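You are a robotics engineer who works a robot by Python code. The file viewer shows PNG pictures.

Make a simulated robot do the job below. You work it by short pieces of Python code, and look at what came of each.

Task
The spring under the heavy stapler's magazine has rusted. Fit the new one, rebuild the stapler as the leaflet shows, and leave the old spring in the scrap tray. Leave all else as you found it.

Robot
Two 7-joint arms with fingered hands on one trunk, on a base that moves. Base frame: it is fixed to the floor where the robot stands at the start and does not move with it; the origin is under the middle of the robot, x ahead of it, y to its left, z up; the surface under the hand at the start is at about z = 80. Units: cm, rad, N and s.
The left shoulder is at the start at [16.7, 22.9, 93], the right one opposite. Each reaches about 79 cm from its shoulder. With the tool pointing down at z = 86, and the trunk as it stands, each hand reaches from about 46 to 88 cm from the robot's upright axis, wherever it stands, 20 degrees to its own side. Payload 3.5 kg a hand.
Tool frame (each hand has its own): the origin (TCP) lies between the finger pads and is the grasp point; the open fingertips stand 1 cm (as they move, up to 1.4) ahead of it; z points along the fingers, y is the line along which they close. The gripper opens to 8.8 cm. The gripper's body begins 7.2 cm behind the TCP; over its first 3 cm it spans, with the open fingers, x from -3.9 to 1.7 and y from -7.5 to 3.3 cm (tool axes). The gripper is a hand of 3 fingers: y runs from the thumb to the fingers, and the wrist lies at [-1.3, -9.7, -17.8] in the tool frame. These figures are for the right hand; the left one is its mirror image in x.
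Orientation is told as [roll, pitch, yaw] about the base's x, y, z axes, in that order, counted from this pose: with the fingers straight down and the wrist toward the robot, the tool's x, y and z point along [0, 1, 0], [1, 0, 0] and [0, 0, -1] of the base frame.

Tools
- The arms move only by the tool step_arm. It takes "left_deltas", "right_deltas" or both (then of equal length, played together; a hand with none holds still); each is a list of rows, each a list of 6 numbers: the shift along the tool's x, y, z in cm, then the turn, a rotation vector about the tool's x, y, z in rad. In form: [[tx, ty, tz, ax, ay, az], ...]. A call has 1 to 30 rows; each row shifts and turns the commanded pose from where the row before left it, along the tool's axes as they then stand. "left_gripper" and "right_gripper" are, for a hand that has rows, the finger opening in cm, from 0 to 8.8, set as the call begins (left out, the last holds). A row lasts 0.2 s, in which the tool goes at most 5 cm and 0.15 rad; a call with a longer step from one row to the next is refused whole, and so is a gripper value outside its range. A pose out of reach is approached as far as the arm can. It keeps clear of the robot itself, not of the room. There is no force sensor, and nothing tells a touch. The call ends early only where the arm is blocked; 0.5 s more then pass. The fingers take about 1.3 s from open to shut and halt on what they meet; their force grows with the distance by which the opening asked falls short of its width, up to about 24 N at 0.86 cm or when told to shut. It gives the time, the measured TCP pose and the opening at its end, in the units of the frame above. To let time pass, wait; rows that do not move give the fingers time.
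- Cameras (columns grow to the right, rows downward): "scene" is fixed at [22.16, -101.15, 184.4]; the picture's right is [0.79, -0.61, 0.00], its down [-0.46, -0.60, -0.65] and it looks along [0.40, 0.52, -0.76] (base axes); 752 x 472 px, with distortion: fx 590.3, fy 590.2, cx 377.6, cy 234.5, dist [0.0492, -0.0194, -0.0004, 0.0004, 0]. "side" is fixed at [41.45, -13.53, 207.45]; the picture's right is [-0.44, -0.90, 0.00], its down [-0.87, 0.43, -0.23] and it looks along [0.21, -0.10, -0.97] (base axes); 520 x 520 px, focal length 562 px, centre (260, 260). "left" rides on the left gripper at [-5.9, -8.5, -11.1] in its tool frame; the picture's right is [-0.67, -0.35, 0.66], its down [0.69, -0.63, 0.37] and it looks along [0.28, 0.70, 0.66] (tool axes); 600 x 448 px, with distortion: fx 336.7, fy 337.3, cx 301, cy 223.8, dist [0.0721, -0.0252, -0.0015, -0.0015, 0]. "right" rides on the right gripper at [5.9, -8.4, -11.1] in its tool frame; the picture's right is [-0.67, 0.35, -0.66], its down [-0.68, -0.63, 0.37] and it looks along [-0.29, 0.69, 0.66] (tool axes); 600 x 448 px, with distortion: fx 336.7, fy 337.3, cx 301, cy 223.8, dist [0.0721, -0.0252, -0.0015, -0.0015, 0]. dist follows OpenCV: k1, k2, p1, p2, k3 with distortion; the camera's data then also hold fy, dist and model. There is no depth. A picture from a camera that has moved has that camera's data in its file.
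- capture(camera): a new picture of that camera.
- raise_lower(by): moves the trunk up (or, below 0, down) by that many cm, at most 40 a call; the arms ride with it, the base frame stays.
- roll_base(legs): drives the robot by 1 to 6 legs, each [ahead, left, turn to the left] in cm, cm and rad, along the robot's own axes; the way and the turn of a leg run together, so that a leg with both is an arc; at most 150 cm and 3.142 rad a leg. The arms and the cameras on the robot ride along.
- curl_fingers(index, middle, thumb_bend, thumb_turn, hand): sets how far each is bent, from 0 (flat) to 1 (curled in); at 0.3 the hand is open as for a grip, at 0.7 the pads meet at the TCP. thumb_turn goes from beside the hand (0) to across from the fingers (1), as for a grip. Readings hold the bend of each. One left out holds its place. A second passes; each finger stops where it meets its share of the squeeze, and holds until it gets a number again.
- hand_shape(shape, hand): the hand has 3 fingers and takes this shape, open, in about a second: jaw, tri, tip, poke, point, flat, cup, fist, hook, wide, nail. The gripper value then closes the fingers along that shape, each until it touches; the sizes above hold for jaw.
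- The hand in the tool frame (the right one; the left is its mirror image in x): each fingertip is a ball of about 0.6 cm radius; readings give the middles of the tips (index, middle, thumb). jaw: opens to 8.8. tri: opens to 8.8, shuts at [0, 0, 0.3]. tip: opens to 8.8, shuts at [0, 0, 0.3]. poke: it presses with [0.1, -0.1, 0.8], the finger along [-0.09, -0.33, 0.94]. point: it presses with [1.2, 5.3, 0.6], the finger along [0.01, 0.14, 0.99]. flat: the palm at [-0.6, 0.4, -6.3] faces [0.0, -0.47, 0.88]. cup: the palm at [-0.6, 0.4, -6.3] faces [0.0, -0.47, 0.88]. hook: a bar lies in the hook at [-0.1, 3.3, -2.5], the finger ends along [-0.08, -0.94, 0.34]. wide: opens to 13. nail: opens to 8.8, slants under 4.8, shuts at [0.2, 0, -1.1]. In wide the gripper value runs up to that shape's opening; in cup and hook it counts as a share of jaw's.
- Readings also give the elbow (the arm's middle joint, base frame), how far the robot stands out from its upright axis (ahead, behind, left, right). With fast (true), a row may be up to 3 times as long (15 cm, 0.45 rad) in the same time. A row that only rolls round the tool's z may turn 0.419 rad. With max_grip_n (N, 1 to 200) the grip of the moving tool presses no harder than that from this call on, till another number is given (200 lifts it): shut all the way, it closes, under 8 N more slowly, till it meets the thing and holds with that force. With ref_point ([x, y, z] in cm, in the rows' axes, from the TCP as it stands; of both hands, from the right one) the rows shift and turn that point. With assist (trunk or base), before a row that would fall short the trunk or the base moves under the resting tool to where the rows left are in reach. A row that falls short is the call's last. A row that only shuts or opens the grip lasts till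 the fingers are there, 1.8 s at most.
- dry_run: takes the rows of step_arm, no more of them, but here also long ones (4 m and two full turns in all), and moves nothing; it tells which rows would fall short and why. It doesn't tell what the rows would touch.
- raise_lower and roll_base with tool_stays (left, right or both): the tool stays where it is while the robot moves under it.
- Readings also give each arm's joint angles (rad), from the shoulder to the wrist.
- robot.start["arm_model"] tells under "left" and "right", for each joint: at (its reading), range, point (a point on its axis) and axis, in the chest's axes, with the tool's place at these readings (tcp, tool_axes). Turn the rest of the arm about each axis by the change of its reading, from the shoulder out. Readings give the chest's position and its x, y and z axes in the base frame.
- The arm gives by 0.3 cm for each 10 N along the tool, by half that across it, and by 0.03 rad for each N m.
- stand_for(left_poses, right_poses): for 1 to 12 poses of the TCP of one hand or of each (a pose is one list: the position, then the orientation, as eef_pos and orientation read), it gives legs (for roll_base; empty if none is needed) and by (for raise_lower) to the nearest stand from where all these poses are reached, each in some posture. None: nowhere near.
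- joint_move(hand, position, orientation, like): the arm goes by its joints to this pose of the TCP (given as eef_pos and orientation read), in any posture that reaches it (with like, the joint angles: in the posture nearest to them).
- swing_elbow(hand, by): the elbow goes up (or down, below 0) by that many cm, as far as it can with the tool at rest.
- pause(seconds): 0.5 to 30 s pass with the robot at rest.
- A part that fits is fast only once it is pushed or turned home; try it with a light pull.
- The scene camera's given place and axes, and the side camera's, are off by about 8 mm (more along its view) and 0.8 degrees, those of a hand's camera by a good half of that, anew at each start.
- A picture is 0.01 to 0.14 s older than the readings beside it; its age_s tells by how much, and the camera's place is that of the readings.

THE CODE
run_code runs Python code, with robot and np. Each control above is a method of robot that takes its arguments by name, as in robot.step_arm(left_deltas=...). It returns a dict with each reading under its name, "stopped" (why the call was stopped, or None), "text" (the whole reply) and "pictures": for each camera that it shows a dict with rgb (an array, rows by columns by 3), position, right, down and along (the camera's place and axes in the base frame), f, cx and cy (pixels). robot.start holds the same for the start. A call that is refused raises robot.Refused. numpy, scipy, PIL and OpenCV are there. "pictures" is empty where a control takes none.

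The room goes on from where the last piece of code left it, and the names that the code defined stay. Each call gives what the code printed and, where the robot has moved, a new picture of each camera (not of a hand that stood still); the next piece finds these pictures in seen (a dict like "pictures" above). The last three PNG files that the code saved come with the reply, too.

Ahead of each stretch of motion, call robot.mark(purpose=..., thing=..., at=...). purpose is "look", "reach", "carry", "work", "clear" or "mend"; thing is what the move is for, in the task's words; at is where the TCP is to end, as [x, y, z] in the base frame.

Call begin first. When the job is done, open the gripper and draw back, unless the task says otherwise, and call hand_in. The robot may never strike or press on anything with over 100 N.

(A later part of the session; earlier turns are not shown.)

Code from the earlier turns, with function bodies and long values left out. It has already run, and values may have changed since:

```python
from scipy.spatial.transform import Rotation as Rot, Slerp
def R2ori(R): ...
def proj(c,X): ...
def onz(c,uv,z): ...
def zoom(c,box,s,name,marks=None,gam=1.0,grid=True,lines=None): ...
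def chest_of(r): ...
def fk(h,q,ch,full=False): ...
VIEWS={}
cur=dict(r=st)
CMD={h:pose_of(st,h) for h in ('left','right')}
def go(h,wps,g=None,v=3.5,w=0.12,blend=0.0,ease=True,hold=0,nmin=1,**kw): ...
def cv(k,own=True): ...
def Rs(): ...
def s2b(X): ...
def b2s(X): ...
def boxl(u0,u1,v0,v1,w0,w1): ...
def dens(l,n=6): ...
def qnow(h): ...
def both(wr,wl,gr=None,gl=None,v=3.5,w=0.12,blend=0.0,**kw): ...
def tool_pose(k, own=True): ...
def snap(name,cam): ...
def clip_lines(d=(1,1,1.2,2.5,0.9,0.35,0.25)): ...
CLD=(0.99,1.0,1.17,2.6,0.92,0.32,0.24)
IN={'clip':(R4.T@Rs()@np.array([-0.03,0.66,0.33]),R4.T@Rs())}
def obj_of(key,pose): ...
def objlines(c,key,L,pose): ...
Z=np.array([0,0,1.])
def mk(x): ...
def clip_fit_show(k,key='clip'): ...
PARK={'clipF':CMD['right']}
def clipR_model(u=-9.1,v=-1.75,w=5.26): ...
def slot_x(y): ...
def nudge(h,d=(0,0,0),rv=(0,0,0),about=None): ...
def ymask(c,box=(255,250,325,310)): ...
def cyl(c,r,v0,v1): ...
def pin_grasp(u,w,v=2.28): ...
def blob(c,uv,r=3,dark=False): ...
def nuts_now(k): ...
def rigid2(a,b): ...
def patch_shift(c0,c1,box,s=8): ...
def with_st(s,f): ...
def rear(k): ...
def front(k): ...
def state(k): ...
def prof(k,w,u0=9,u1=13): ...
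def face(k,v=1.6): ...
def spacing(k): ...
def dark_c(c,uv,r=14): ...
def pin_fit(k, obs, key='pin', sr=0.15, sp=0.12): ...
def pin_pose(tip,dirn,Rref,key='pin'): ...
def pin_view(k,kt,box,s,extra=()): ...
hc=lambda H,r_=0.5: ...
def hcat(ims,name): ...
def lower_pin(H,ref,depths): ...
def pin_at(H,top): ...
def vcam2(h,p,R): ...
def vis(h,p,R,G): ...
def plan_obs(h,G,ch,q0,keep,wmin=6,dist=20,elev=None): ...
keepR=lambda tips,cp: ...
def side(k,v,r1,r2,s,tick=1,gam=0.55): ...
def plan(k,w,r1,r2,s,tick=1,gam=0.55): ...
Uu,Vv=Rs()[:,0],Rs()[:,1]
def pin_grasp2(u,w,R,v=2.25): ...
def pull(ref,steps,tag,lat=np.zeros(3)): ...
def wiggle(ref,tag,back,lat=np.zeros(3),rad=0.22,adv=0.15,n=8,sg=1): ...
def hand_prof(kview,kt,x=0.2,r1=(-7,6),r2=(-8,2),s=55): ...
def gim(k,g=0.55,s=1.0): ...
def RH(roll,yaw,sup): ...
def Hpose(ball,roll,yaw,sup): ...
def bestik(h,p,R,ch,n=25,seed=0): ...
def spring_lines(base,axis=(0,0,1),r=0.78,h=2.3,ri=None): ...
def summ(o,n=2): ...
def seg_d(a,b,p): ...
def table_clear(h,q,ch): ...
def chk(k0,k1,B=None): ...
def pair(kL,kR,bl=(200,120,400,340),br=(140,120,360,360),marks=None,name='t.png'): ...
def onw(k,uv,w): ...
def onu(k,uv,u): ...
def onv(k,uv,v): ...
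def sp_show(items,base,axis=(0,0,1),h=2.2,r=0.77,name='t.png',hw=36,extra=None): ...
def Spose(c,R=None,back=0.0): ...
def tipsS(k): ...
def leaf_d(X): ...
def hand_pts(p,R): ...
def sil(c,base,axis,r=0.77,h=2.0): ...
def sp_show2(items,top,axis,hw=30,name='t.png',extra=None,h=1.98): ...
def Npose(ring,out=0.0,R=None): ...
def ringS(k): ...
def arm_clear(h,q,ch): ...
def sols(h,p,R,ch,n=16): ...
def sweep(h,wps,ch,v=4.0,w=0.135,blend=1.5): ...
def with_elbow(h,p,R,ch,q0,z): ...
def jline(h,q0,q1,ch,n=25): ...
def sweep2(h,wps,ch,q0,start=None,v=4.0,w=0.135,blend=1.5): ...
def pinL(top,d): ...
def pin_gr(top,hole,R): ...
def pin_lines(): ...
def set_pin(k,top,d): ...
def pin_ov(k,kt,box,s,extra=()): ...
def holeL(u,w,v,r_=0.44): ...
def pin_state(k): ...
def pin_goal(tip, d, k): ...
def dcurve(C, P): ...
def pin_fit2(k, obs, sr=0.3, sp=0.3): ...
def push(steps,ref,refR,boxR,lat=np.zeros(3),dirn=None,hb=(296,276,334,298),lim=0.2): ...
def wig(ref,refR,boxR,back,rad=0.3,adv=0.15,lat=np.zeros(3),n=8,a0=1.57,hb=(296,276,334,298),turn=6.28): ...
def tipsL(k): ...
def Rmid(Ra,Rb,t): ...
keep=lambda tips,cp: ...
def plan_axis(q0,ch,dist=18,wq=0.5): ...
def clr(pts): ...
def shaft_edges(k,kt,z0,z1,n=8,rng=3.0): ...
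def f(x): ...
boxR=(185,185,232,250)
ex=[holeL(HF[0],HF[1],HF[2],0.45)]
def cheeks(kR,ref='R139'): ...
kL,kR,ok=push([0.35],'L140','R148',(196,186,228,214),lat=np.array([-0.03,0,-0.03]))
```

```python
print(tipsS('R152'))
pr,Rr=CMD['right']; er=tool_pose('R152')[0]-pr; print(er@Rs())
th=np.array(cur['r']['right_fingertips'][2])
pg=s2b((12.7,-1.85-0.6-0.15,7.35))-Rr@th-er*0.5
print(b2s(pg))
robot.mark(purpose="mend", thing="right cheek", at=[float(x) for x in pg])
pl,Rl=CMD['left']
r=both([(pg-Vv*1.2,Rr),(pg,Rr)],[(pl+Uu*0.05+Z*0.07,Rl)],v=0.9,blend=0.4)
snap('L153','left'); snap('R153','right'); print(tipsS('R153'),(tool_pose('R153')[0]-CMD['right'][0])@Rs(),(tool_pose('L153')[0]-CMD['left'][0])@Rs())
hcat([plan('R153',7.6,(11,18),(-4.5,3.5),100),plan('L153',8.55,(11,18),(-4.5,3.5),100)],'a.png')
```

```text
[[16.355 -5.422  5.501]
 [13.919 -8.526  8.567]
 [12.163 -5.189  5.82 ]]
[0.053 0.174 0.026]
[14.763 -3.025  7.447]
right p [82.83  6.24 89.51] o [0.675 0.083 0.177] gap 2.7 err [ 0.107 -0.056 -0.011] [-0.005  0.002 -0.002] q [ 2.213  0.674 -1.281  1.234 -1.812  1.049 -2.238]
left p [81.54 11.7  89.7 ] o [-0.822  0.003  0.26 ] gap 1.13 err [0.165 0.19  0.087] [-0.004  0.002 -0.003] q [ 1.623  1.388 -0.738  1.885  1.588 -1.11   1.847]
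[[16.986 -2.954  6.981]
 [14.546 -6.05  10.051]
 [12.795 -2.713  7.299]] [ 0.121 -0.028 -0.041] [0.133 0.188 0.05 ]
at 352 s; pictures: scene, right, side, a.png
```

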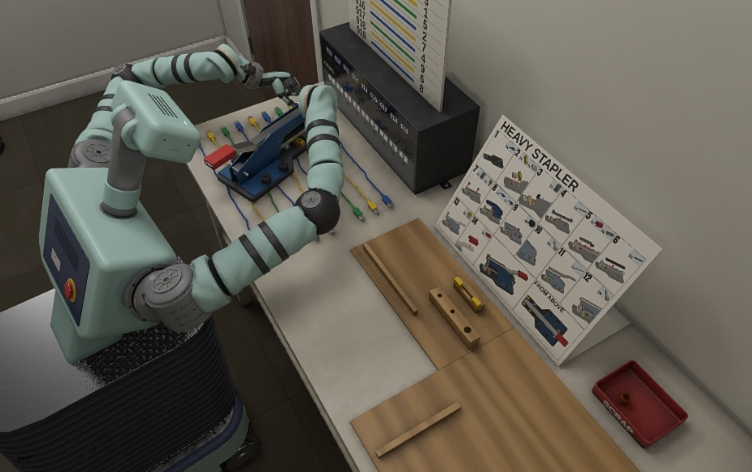

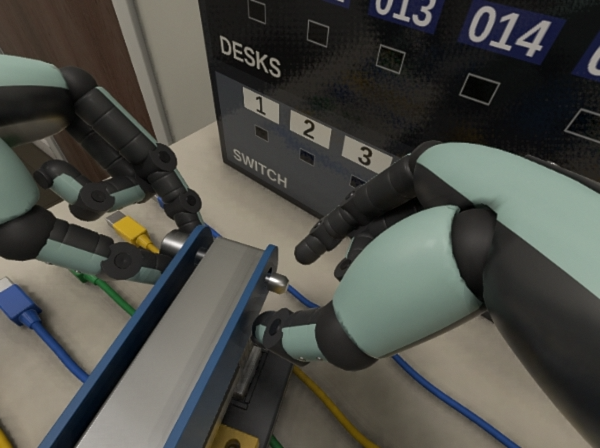

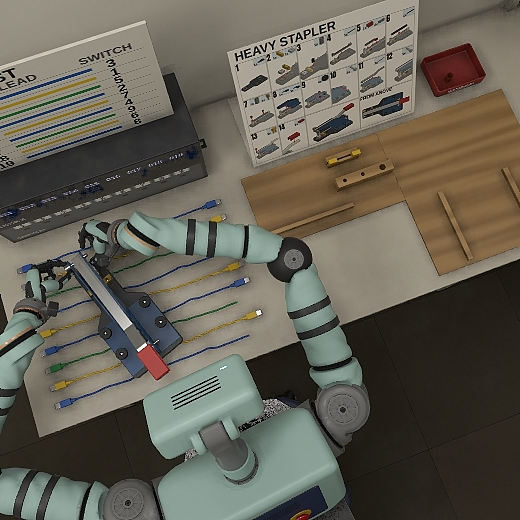

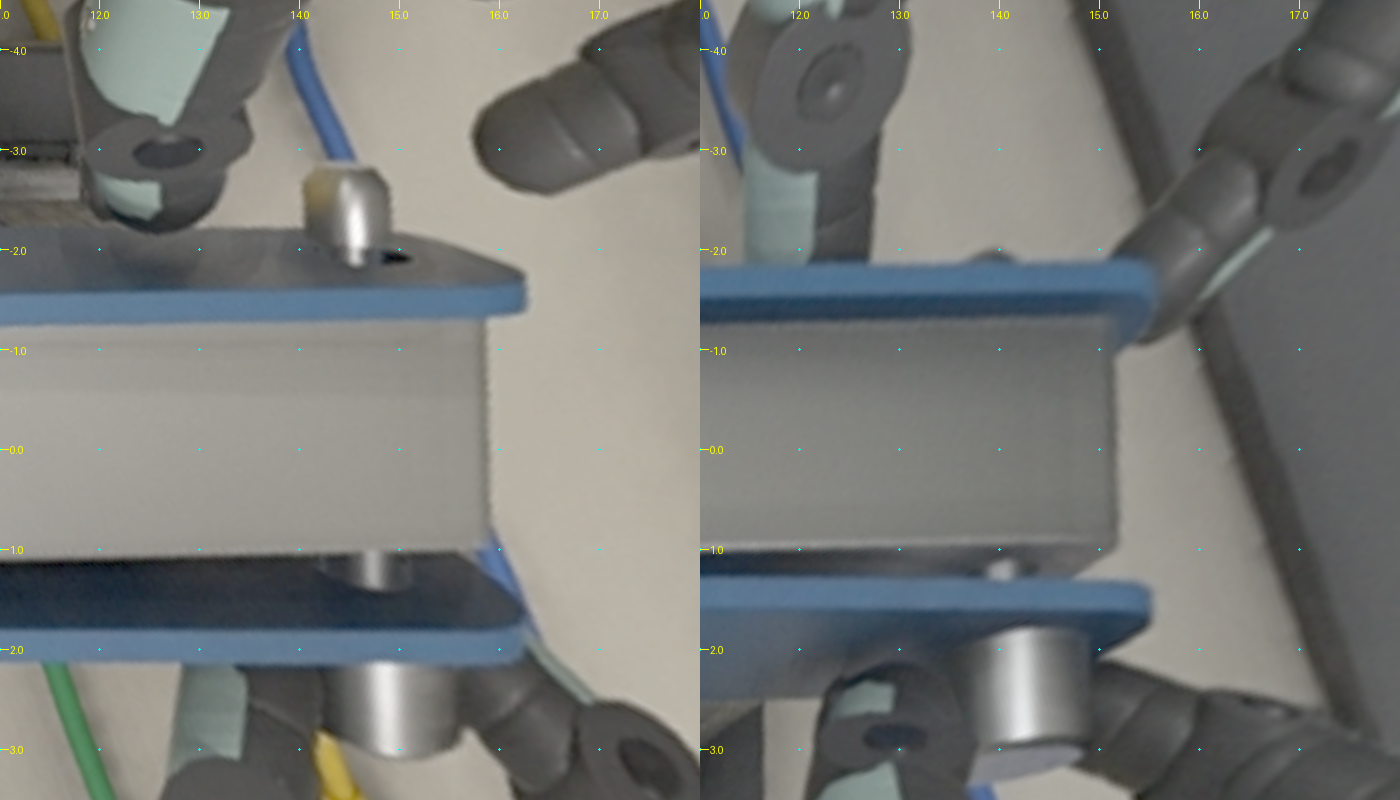

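```python
Hc=s2b((14.685,1.6,7.46)); rv=Rs()@np.cross([0,-1,0],0.05*np.array([0.82,0,0.57])); Qr=Rot.from_rotvec(rv).as_matrix()
pl,Rl=CMD['left']; pr,Rr=CMD['right']
r=both([(pr+Vv*0.25,Rr)],[(Hc+Qr@(pl-Hc),Qr@Rl)],v=0.15,w=0.02)
def look2(n):
    kL,kR='L%d'%n,'R%d'%n; snap(kL,'left'); snap(kR,'right')
    print('thumb',tipsS(kR)[2],'errR',((tool_pose(kR)[0]-CMD['right'][0])@Rs()).round(2),'errL',((tool_pose(kL)[0]-CMD['left'][0])@Rs()).round(2),'head',patch_shift(VIEWS['L152'],VIEWS[kL],(296,276,334,298)))
    hcat([plan(kR,7.6,(11.5,17.5),(-3.5,3.5),110),zoom(cv(kR),(240,240,300,305),11,None,gam=0.5),plan(kL,8.55,(11.5,17),(-3.5,3.5),110)],'a.png')
look2(154)
```

```text
right p [82.69  6.56 89.59] o [0.675 0.082 0.177] gap 2.76 err [0.026 0.021 0.069] [-0.005  0.001 -0.002] q [ 2.239  0.674 -1.311  1.229 -1.782  1.031 -2.231]
left p [81.33 11.73 90.19] o [-0.849 -0.003  0.302] gap 0.96 err [-0.015  0.226  0.599] [-0.    -0.005 -0.002] q [ 1.66   1.419 -0.78   1.915  1.539 -1.08   1.932]
thumb [12.753 -2.418  7.319] errR [ 0.08  0.02 -0.02] errL [0.09 0.2  0.57] head [2.33 4.13 0.2 ]
at 353 s; pictures: scene, left, side, a.png
```

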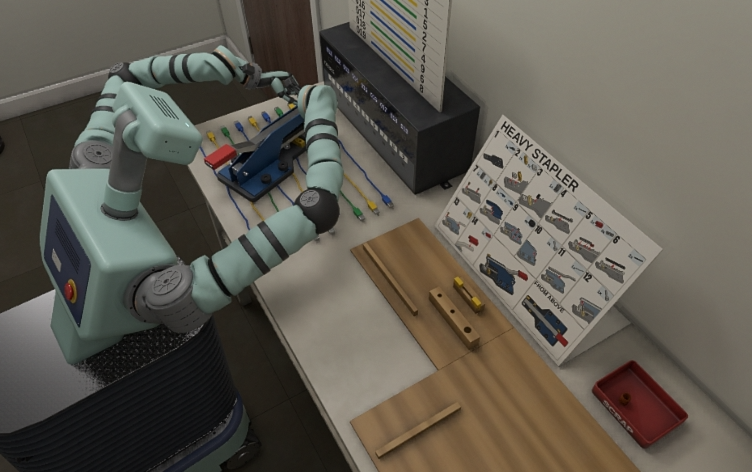

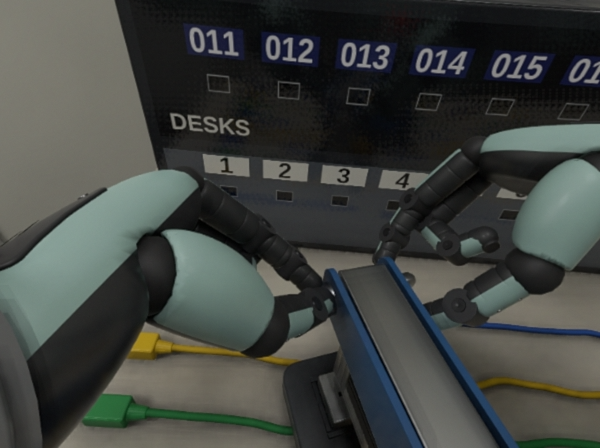

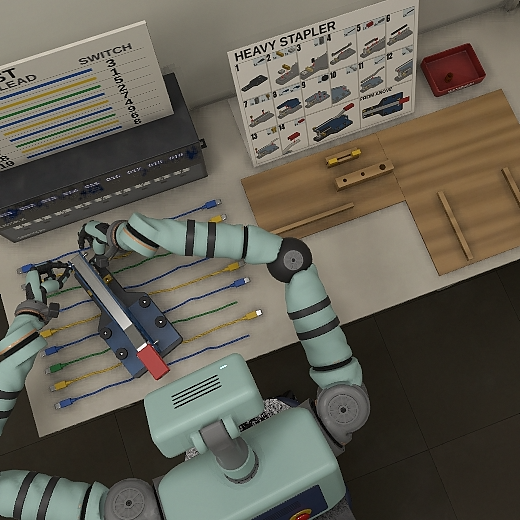

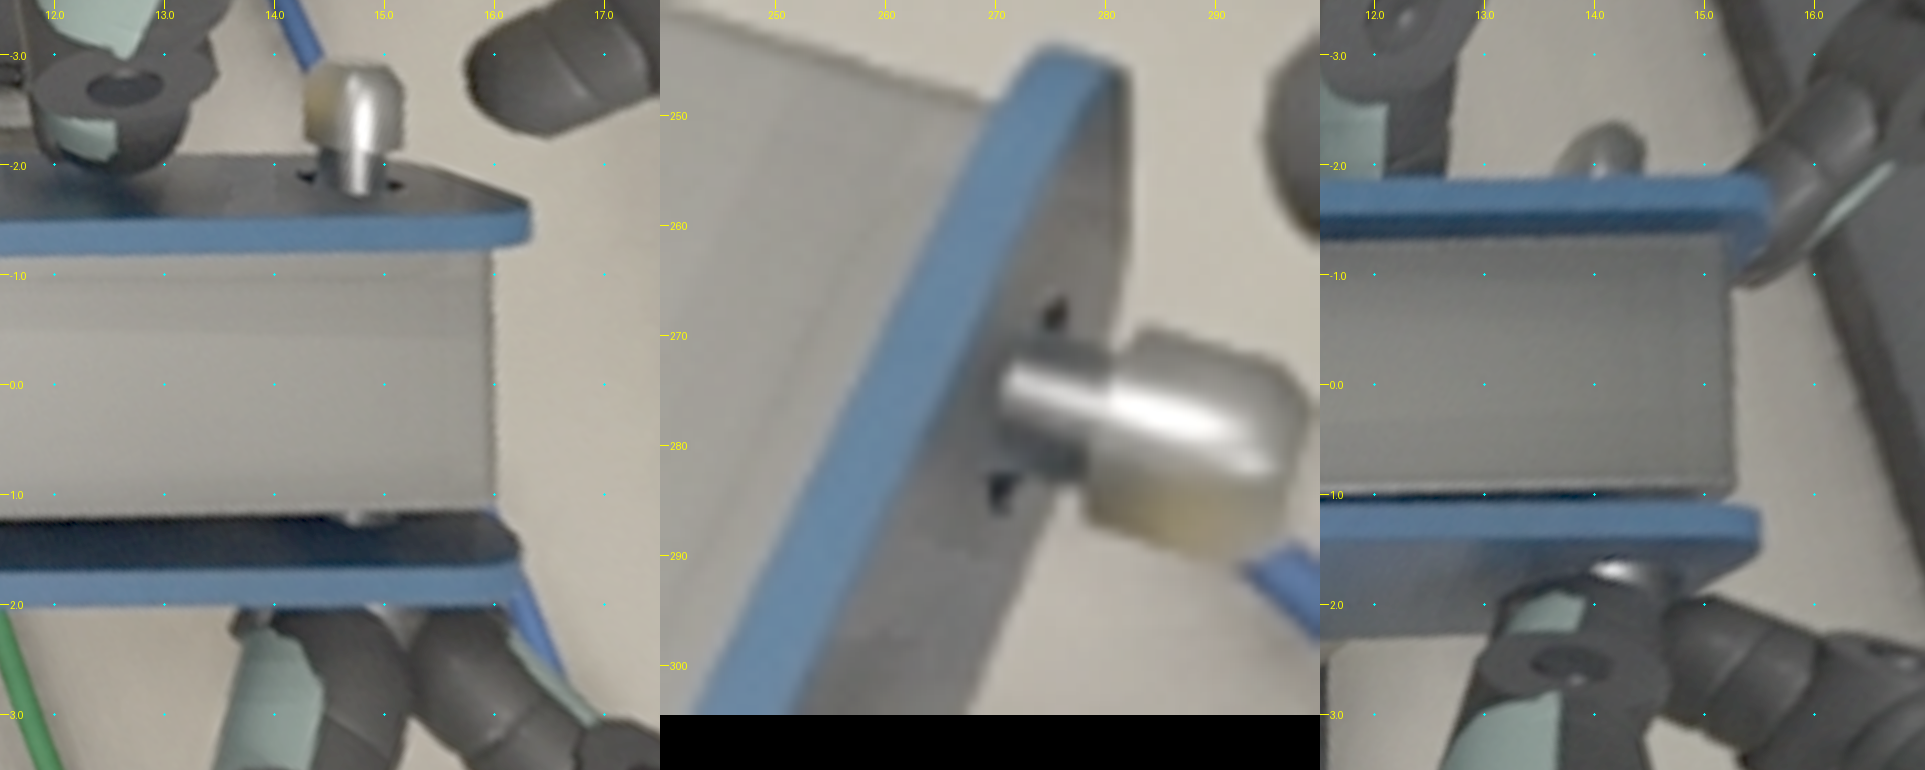

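```python
pl,Rl=CMD['left']; pr,Rr=CMD['right']
robot.mark(purpose="clear", thing="front pin", at=[float(x) for x in pl+Z*2.5+Vv*3])
r=go('left',[(pl+Z*0.7+Vv*0.15,Rl),(pl+Z*1.6+Vv*0.4,Rl),(pl+Z*2.5+Vv*3,Rl)],v=0.9,blend=0.3)
look2(155)
```

```text
left p [80.89 14.53 92.12] o [-0.844  0.     0.302] gap 0.0 err [0.257 0.112 0.029] [ 0.004 -0.001 -0.002] q [ 1.662  1.503 -0.742  1.899  1.67  -1.084  1.836]
thumb [12.707 -2.456  7.332] errR [ 0.16  0.08 -0.14] errL [0.18 0.05 0.01] head [8.   8.   0.04]
at 355 s; pictures: scene, right, left, side, a.png
```

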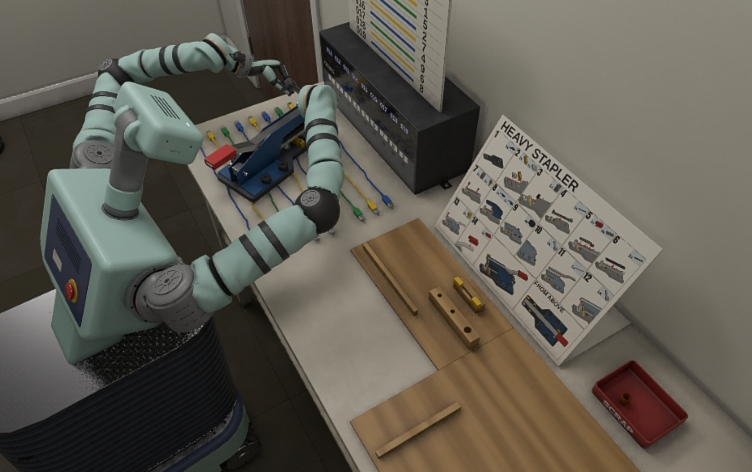

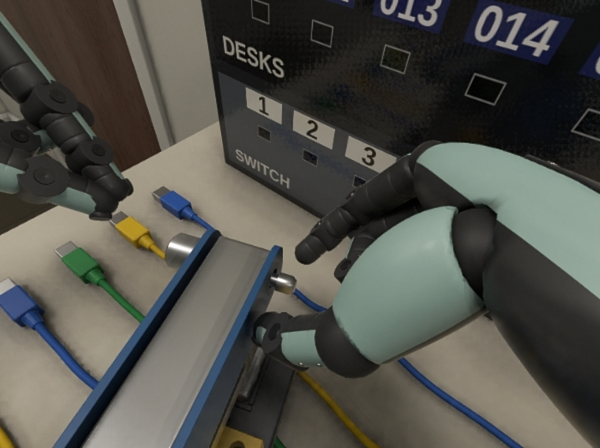

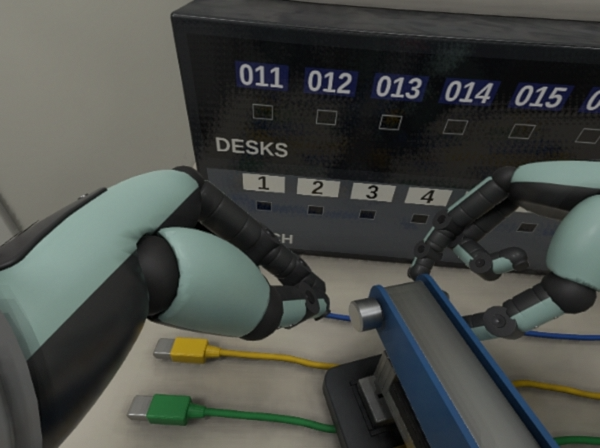

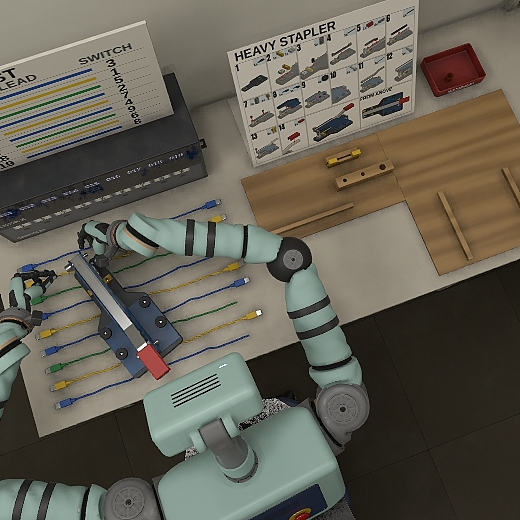

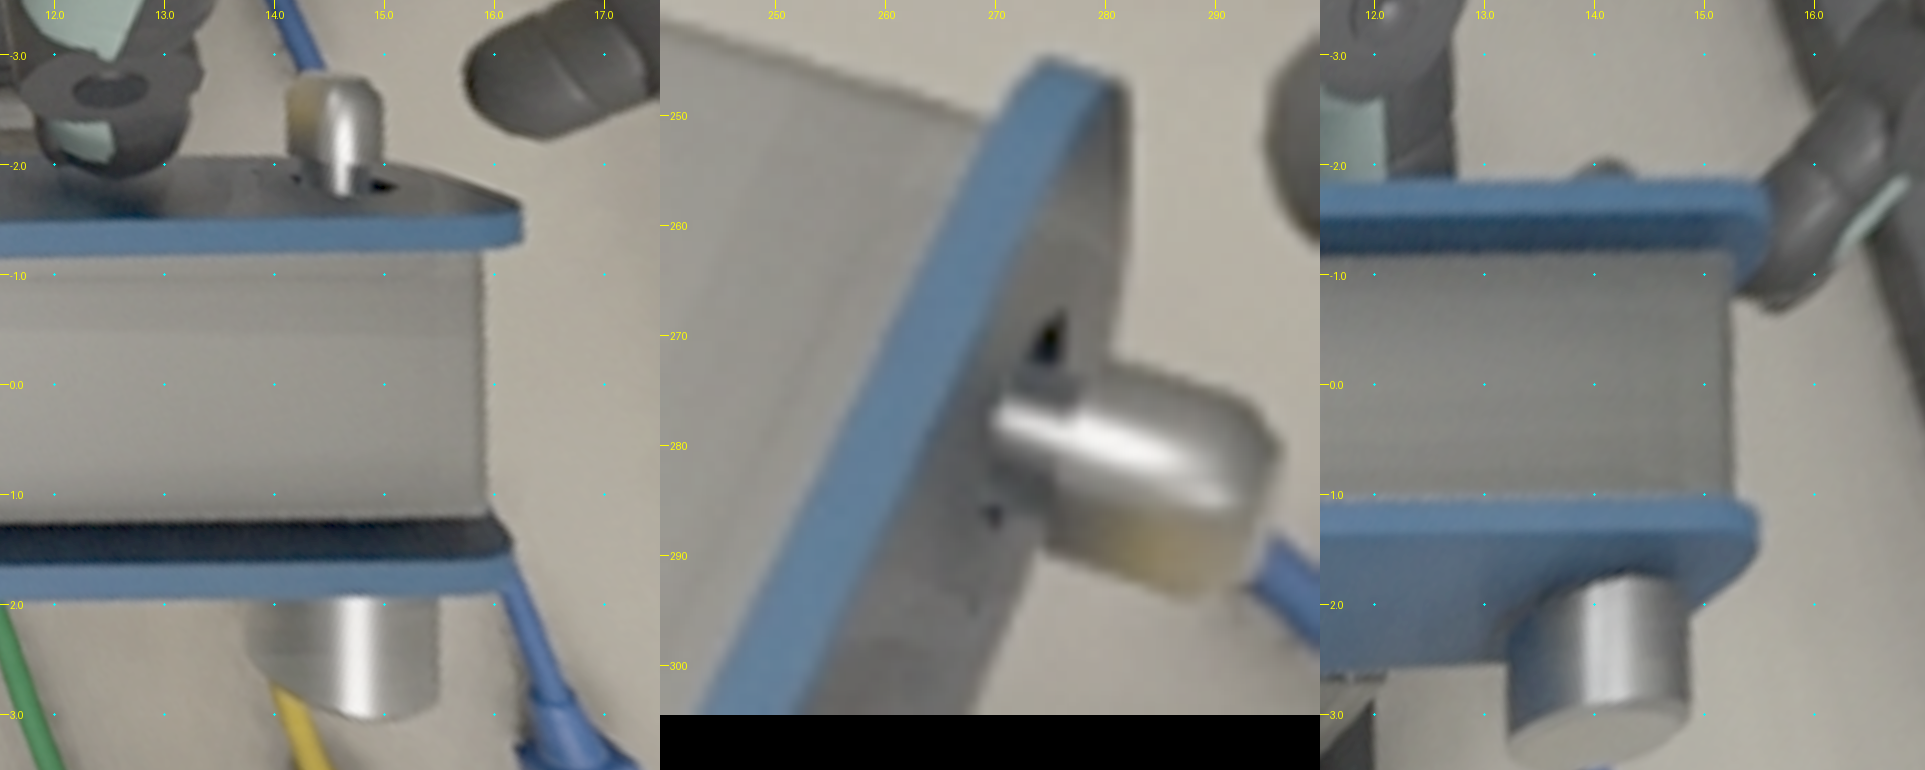

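```python
pl,Rl=CMD['left']; el=tool_pose('L155')[0]-pl
ti=np.array(cur['r']['left_fingertips'][0]); print(ti,b2s(tool_pose('L155')[0]))
pc=s2b((14.78,2.65+0.6,7.55))-Rl@ti-el*0.6
robot.mark(purpose="work", thing="front pin", at=[float(x) for x in pc-Vv*0.3])
r=go('left',[(pc+Vv*0.9+Z*0.3,Rl),(pc+Vv*0.1,Rl)],v=0.9,blend=0.3,quiet=True)
r=go('left',[(pc-Vv*0.3-Z*0.05,Rl)],v=0.2,hold=1)
look2(156); print(tipsL('L156'))
```

```text
[-0.17  0.26  0.34] [14.839  5.407 10.025]
left p [81.07 12.62 89.81] o [-0.843  0.001  0.302] gap 0.0 err [0.203 0.295 0.143] [ 0.004  0.001 -0.002] q [ 1.637  1.449 -0.766  1.932  1.557 -1.07   1.916]
thumb [12.82  -2.439  7.194] errR [ 0.15  0.07 -0.15] errL [0.22 0.27 0.04] head [ 8.   -1.88  0.06]
[[14.894  3.189  7.532]
 [14.175  7.607 10.364]
 [14.202  3.345  7.308]]
at 359 s; pictures: scene, left, side, a.png
```

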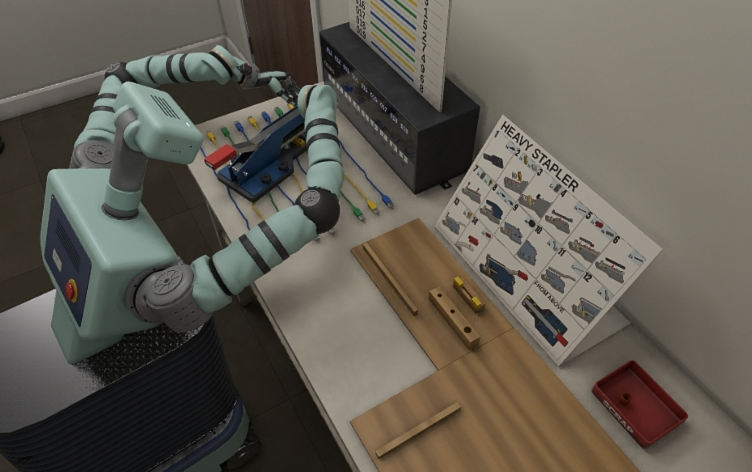

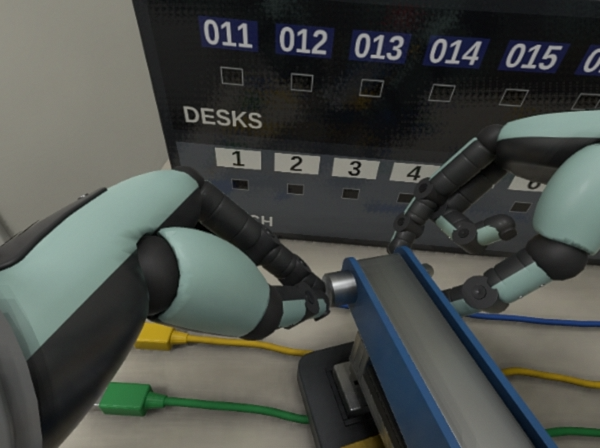

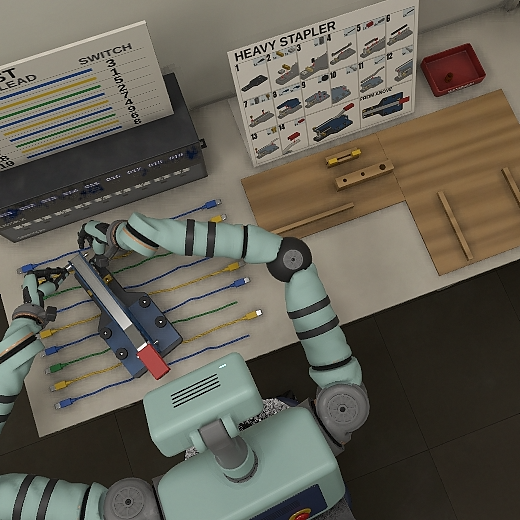

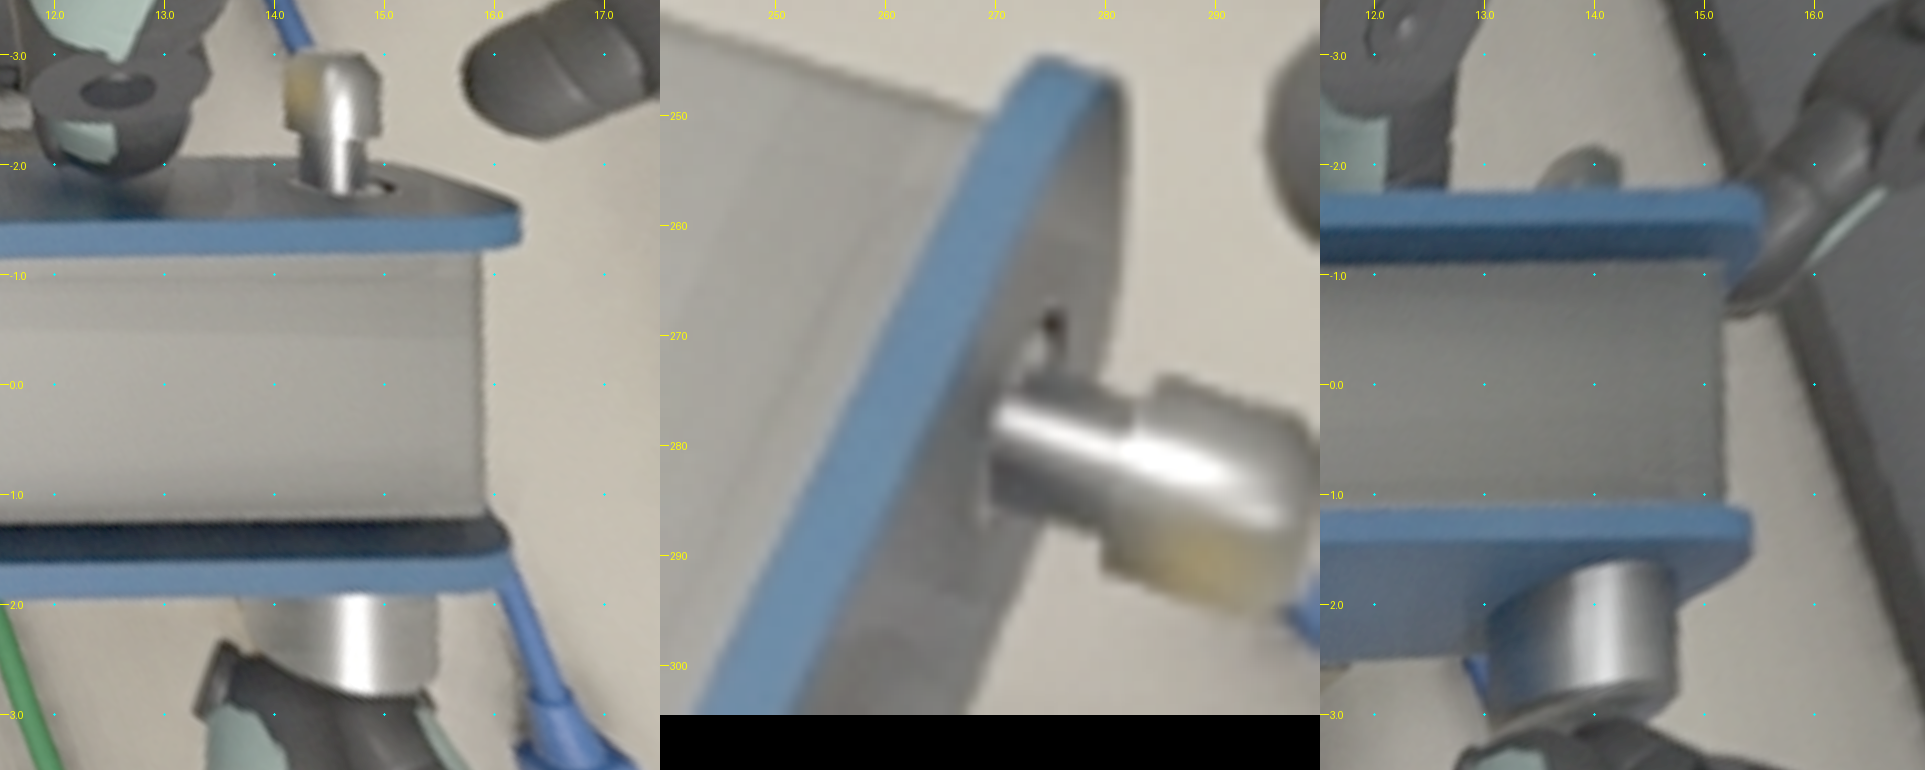

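```python
print(CLD, IN['clip'], PARK)
ch=chest_of(cur['r']); pr,Rr=CMD['right']
pk,Rk=PARK['clipF']
wr=[(pr-Vv*3+Z*0.5,Rr),(np.array([79,-12,95.]),Rmid(Rr,Rk,0.15)),(pk+[-1,10,11],Rmid(Rr,Rk,0.85)),(pk+[0,0,3.5],Rk),(pk,Rk)]
ps,Q=sweep2('right',wr,ch,qnow('right'))
for i in range(0,len(ps),3): print(i,ps[i][0].round(1),R2ori(ps[i][1]).round(2),fk('right',Q[i],ch,True)[3][3].round(0),fk('right',Q[i],ch,True)[3][5].round(0),Q[i].round(2))
```

```text
(0.99, 1.0, 1.17, 2.6, 0.92, 0.32, 0.24) (array([ 0.682, -0.041, -0.047]), array([[-0.004,  0.921,  0.39 ],
       [ 1.   ,  0.005, -0.001],
       [-0.003,  0.39 , -0.921]])) {'clipF': (array([ 78.897, -58.509,  83.49 ]), array([[ 0.918, -0.093,  0.384],
       [-0.086, -0.996, -0.034],
       [ 0.386, -0.001, -0.923]])), 'clipR': (array([ 79.223, -52.817,  83.74 ]), array([[ 0.914, -0.125,  0.387],
       [-0.115, -0.992, -0.048],
       [ 0.39 , -0.001, -0.921]])), 'pinF': (array([ 73.276, -57.726,  86.145]), array([[ 0.673,  0.362,  0.644],
       [ 0.286, -0.932,  0.224],
       [ 0.682,  0.033, -0.731]])), 'pinR': (array([ 73.96 , -52.985,  86.168]), array([[ 0.676,  0.366,  0.64 ],
       [ 0.311, -0.929,  0.203],
       [ 0.668,  0.062, -0.741]]))}
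20 miss 0.00 clear [30.6 20.9] el [ 60. -32.  99.] end q [ 2.26  1.66 -1.77  1.51 -2.55  1.76 -1.54] [ 44. -54. 100.]
0 [83.   4.6 89.9] [0.68 0.08 0.18] [ 60. -32.  99.] [ 77.  -9. 104.] [ 2.22  0.72 -1.3   1.24 -1.76  1.04 -2.28]
3 [80.6 -6.5 93.2] [0.65 0.1  0.  ] [ 56. -41. 102.] [ 72. -18. 107.] [ 2.27  1.07 -1.32  1.58 -1.82  1.14 -2.09]
6 [ 78.8 -17.7  94.9] [ 0.6   0.12 -0.3 ] [ 50. -48. 103.] [ 68. -26. 110.] [ 2.35  1.36 -1.38  1.78 -1.94  1.32 -1.94]
9 [ 78.5 -29.1  94.8] [ 0.53  0.11 -0.71] [ 46. -51. 104.] [ 66. -32. 111.] [ 2.44  1.54 -1.49  1.84 -2.15  1.57 -1.82]
12 [ 78.1 -40.6  94.6] [ 0.46  0.08 -1.11] [ 43. -52. 103.] [ 66. -37. 111.] [ 2.5   1.63 -1.61  1.78 -2.38  1.83 -1.81]
15 [ 78.2 -51.4  92.1] [ 0.41  0.03 -1.47] [ 43. -53. 103.] [ 69. -43. 108.] [ 2.47  1.67 -1.72  1.62 -2.56  1.95 -1.77]
18 [ 78.9 -58.5  84.7] [ 0.4   0.   -1.66] [ 44. -53. 101.] [ 72. -48. 101.] [ 2.29  1.66 -1.77  1.5  -2.56  1.79 -1.57]
at 359 s; pictures: none, as the robot has not moved
```

```python
pl,Rl=CMD['left']
robot.mark(purpose="reach", thing="front clip", at=[float(x) for x in pk])
r=both([(pr-Vv*1.2,Rr)],[(pl+Vv*1.3,Rl)],v=0.7,quiet=True)
snap('R157','right'); snap('L157','left')
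wr=[(pr-Vv*3.5+Z*0.7,Rr),(np.array([79,-12,95.]),Rmid(Rr,Rk,0.15)),(pk+[-1,10,11],Rmid(Rr,Rk,0.85)),(pk+[0,0,3.2],Rk)]
r=go('right',wr,g=3.2,v=4.0,w=0.135,blend=1.5,hold=1)
snap('R158','right'); snap('L158','left')
plan('R157',7.5,(11.5,17.5),(-3.5,3.5),110).save('b.png')
c=cv('R158'); L=objlines(c,'clip',clip_lines(CLD),PARK['clipF']); u,v=np.mean(L[0],0).astype(int)
hcat([zoom(c,(u-60,v-40,u+60,v+70),7,None,gam=0.7,lines=L),zoom(c,(u-60,v-40,u+60,v+70),7,None,gam=0.7)],'a.png')
```

```text
right p [ 79.03 -58.32  86.8 ] o [ 0.398  0.001 -1.661] gap 3.1 err [0.133 0.189 0.11 ] [-0.001 -0.002  0.002] q [ 2.292  1.662 -1.696  1.501 -2.609  1.874 -1.656]
at 367 s; pictures: scene, right, left, side, b.png, a.png
```

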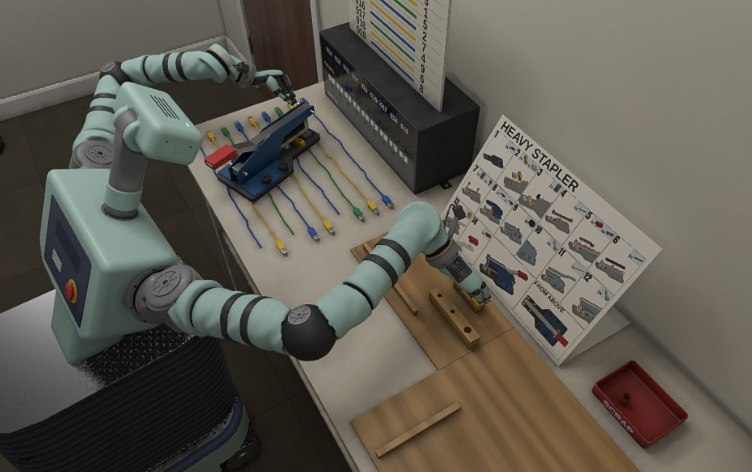

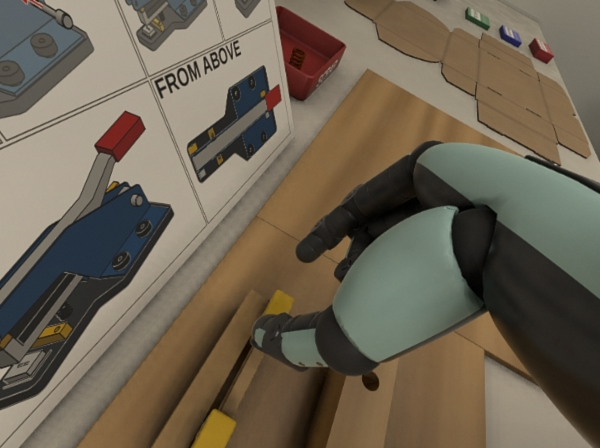

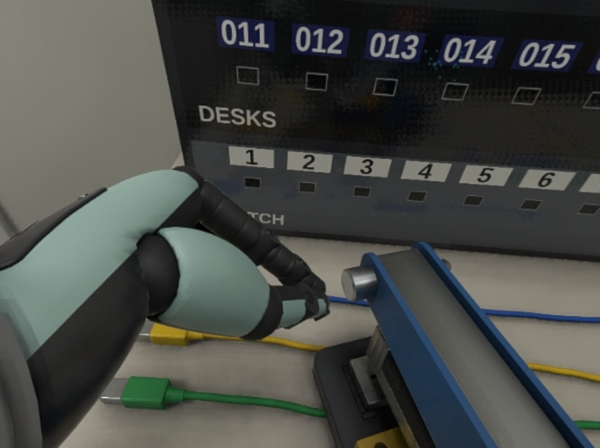

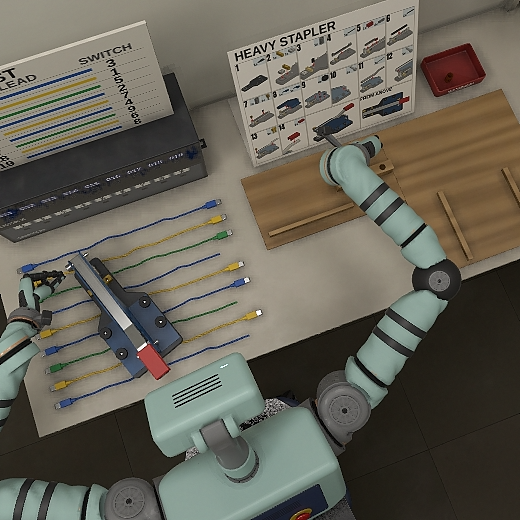

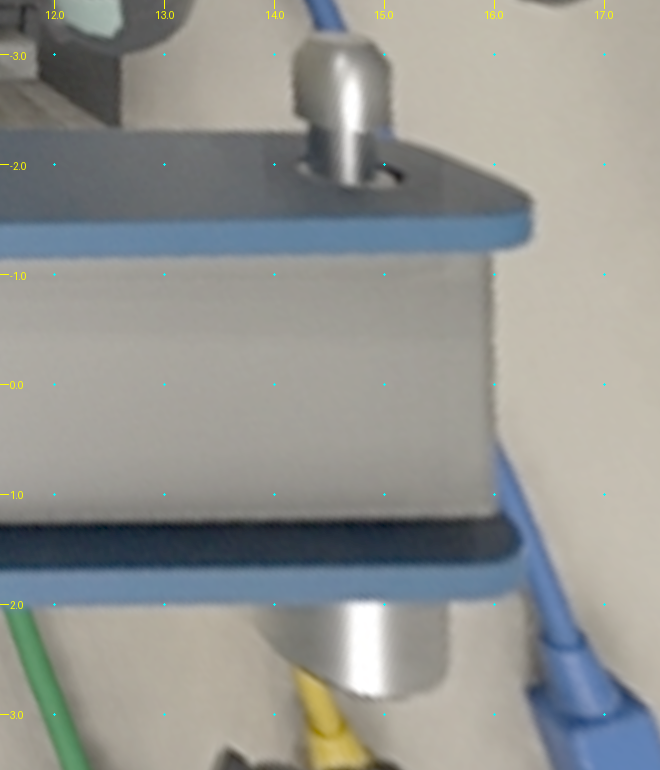

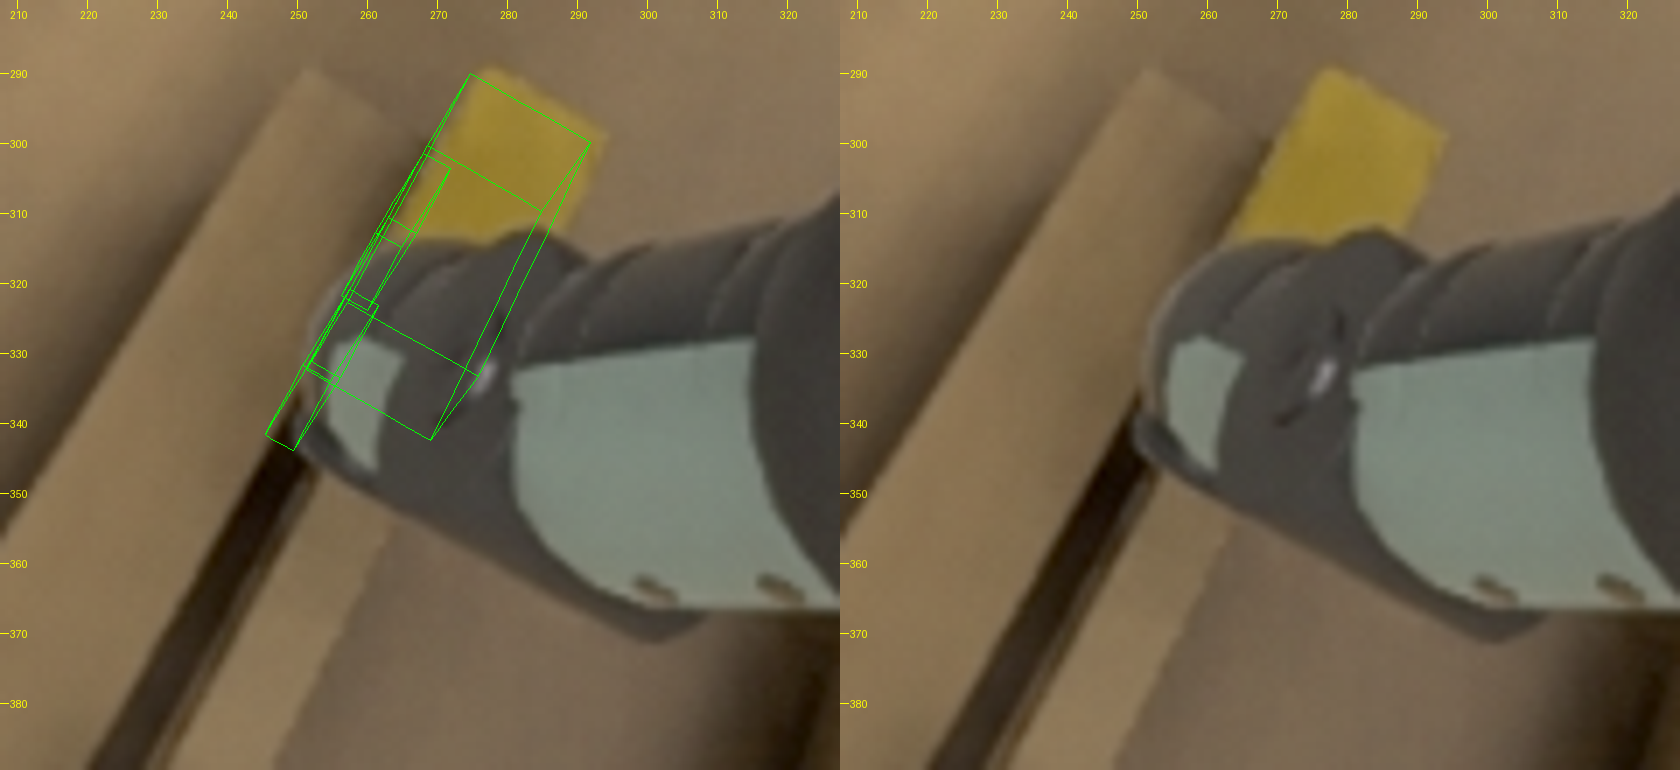

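```python
poF,RoF=obj_of('clip',PARK['clipF']); poR,RoR=obj_of('clip',PARK['clipR']); print(poF,poR)
def cl_ov(k,po,Ro,s=11,hw=32):
    c=cv(k); L=[proj(c,dens(l)@Ro.T+po) for l in boxl(-0.99,0.99,-1,0,-1.17,0)]; u,v=proj(c,[po+Ro@[0,-0.5,-0.5]])[0].astype(int)
    return zoom(c,(u-hw,v-hw,u+hw,v+hw),s,None,gam=0.7,lines=L)
hcat([cl_ov('R133',poF,RoF,14,22),cl_ov('L133',poF,RoF,14,22),cl_ov('R158',poF,RoF,9,34)],'a.png')
hcat([cl_ov('R133',poR,RoR,14,22),cl_ov('L133',poR,RoR,14,22),cl_ov('L137',poR,RoR,9,34)],'b.png')
print(onz(cv('R158'),np.array([277.5,289.]),poF[2]),onz(cv('R158'),np.array([294.3,298.7]),poF[2]), poF+RoF@[0.99,0,0],poF+RoF@[0.99,-1,0])
```

```text
[ 79.509 -58.526  83.797] [ 79.833 -52.852  84.05 ]
[ 79.303 -59.634  83.797] [ 78.317 -59.533  83.797] [ 79.412 -59.511  83.796] [ 78.417 -59.413  83.801]
at 367 s; pictures: a.png, b.png
```

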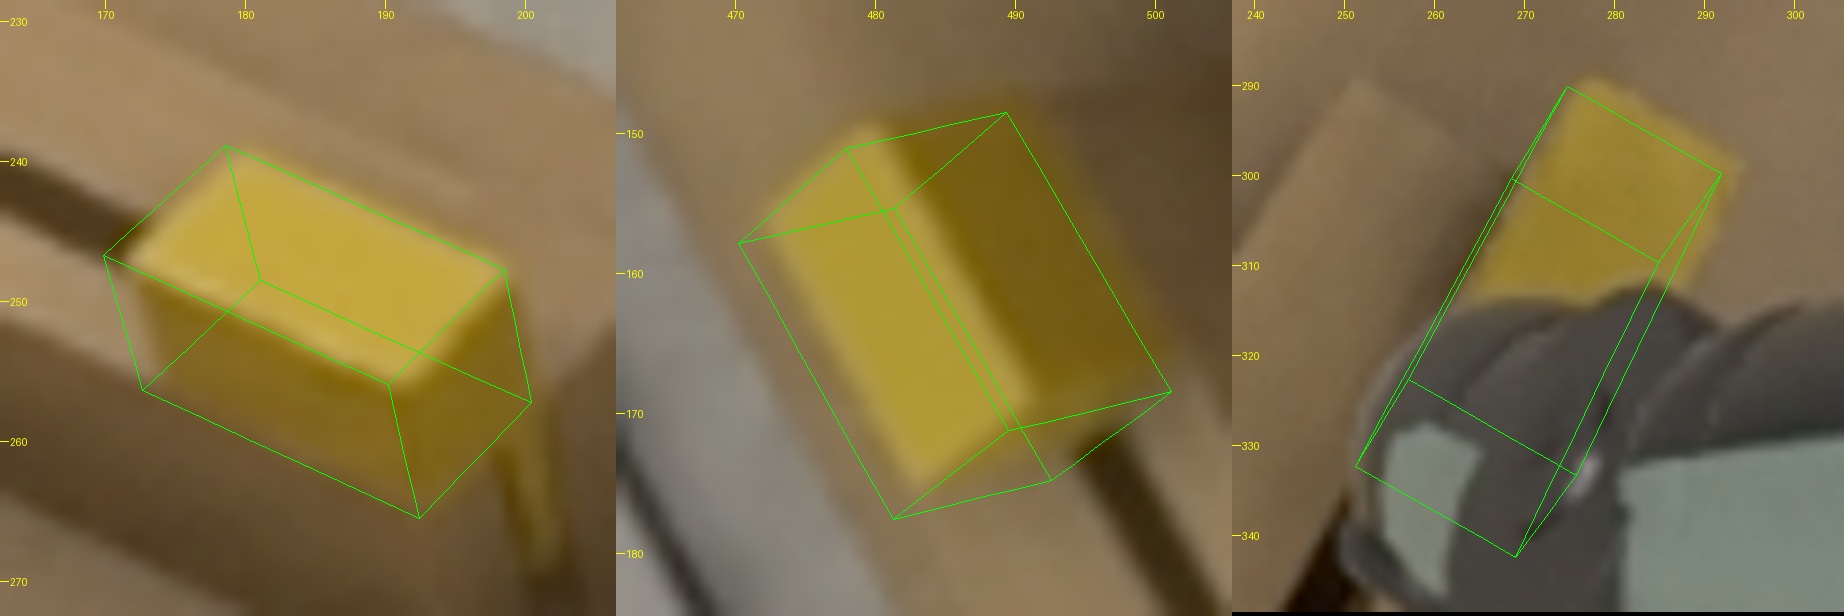

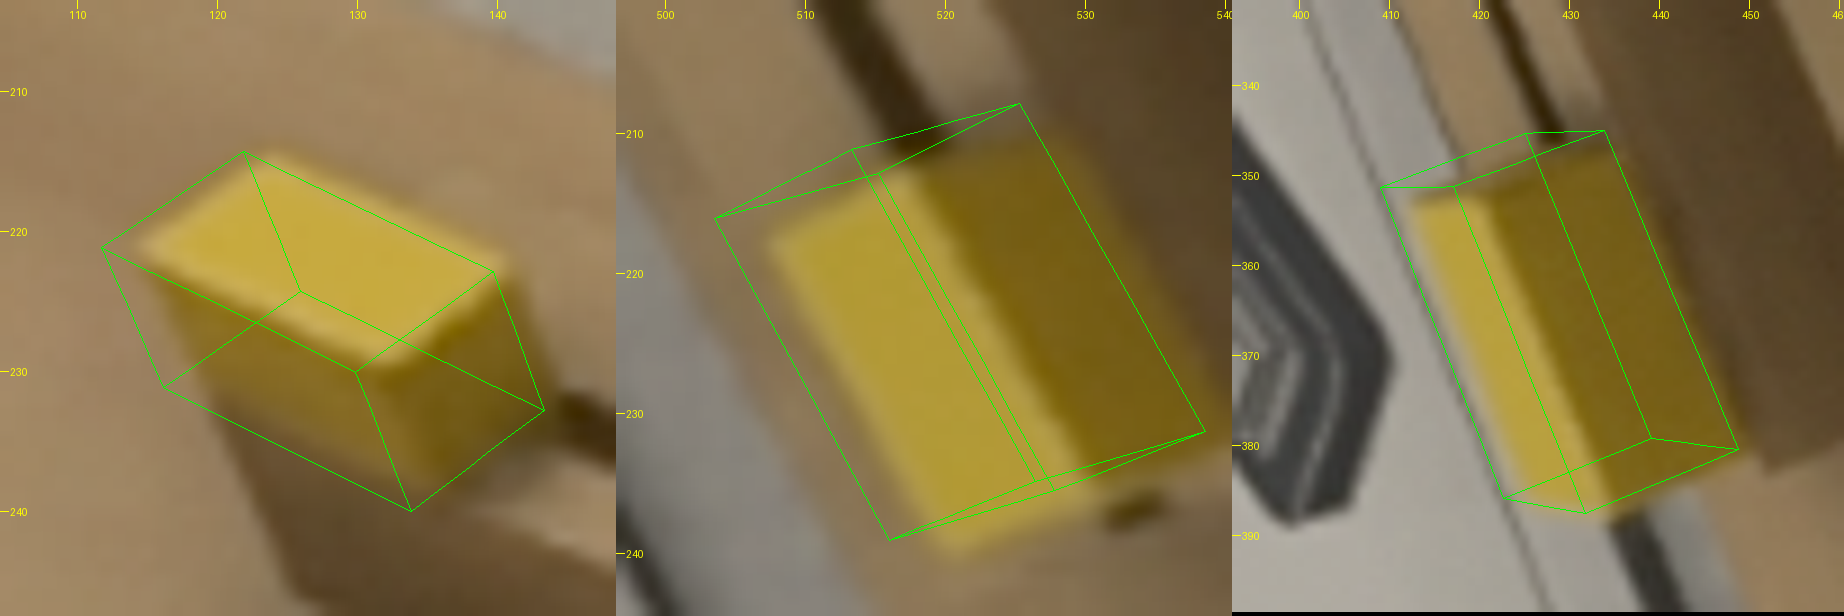

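```python
poF2=poF+[-0.1,-0.1,0.0]
e=tool_pose('R158')[0]-CMD['right'][0]; print(e)
pg=pk+np.array([-0.17,-0.1,0.0])
r=go('right',[(pg-0.5*e+Z*1.2,Rk),(pg-0.5*e,Rk)],v=1.0,hold=1)
snap('R159','right'); pt,Rt=tool_pose('R159'); print('off',pt-pg, RoF.T@(pt+np.array(r['right_fingertips'])@Rt.T-poF2).T)
hcat([cl_ov('R159',poF2,RoF,9,50)],'a.png')
```

```text
[0.157 0.113 0.151]
right p [ 78.46 -58.53  83.67] o [ 0.399  0.004 -1.66 ] gap 3.16 err [-0.188  0.136  0.255] [ 0.002 -0.003  0.003] q [ 2.213  1.681 -1.693  1.545 -2.587  1.798 -1.562]
off [-0.205  0.072  0.249] [[ 2.227 -0.221 -2.273]
 [-0.722 -3.233 -0.725]
 [-0.341  3.214 -0.162]]
at 371 s; pictures: scene, right, side, a.png
```

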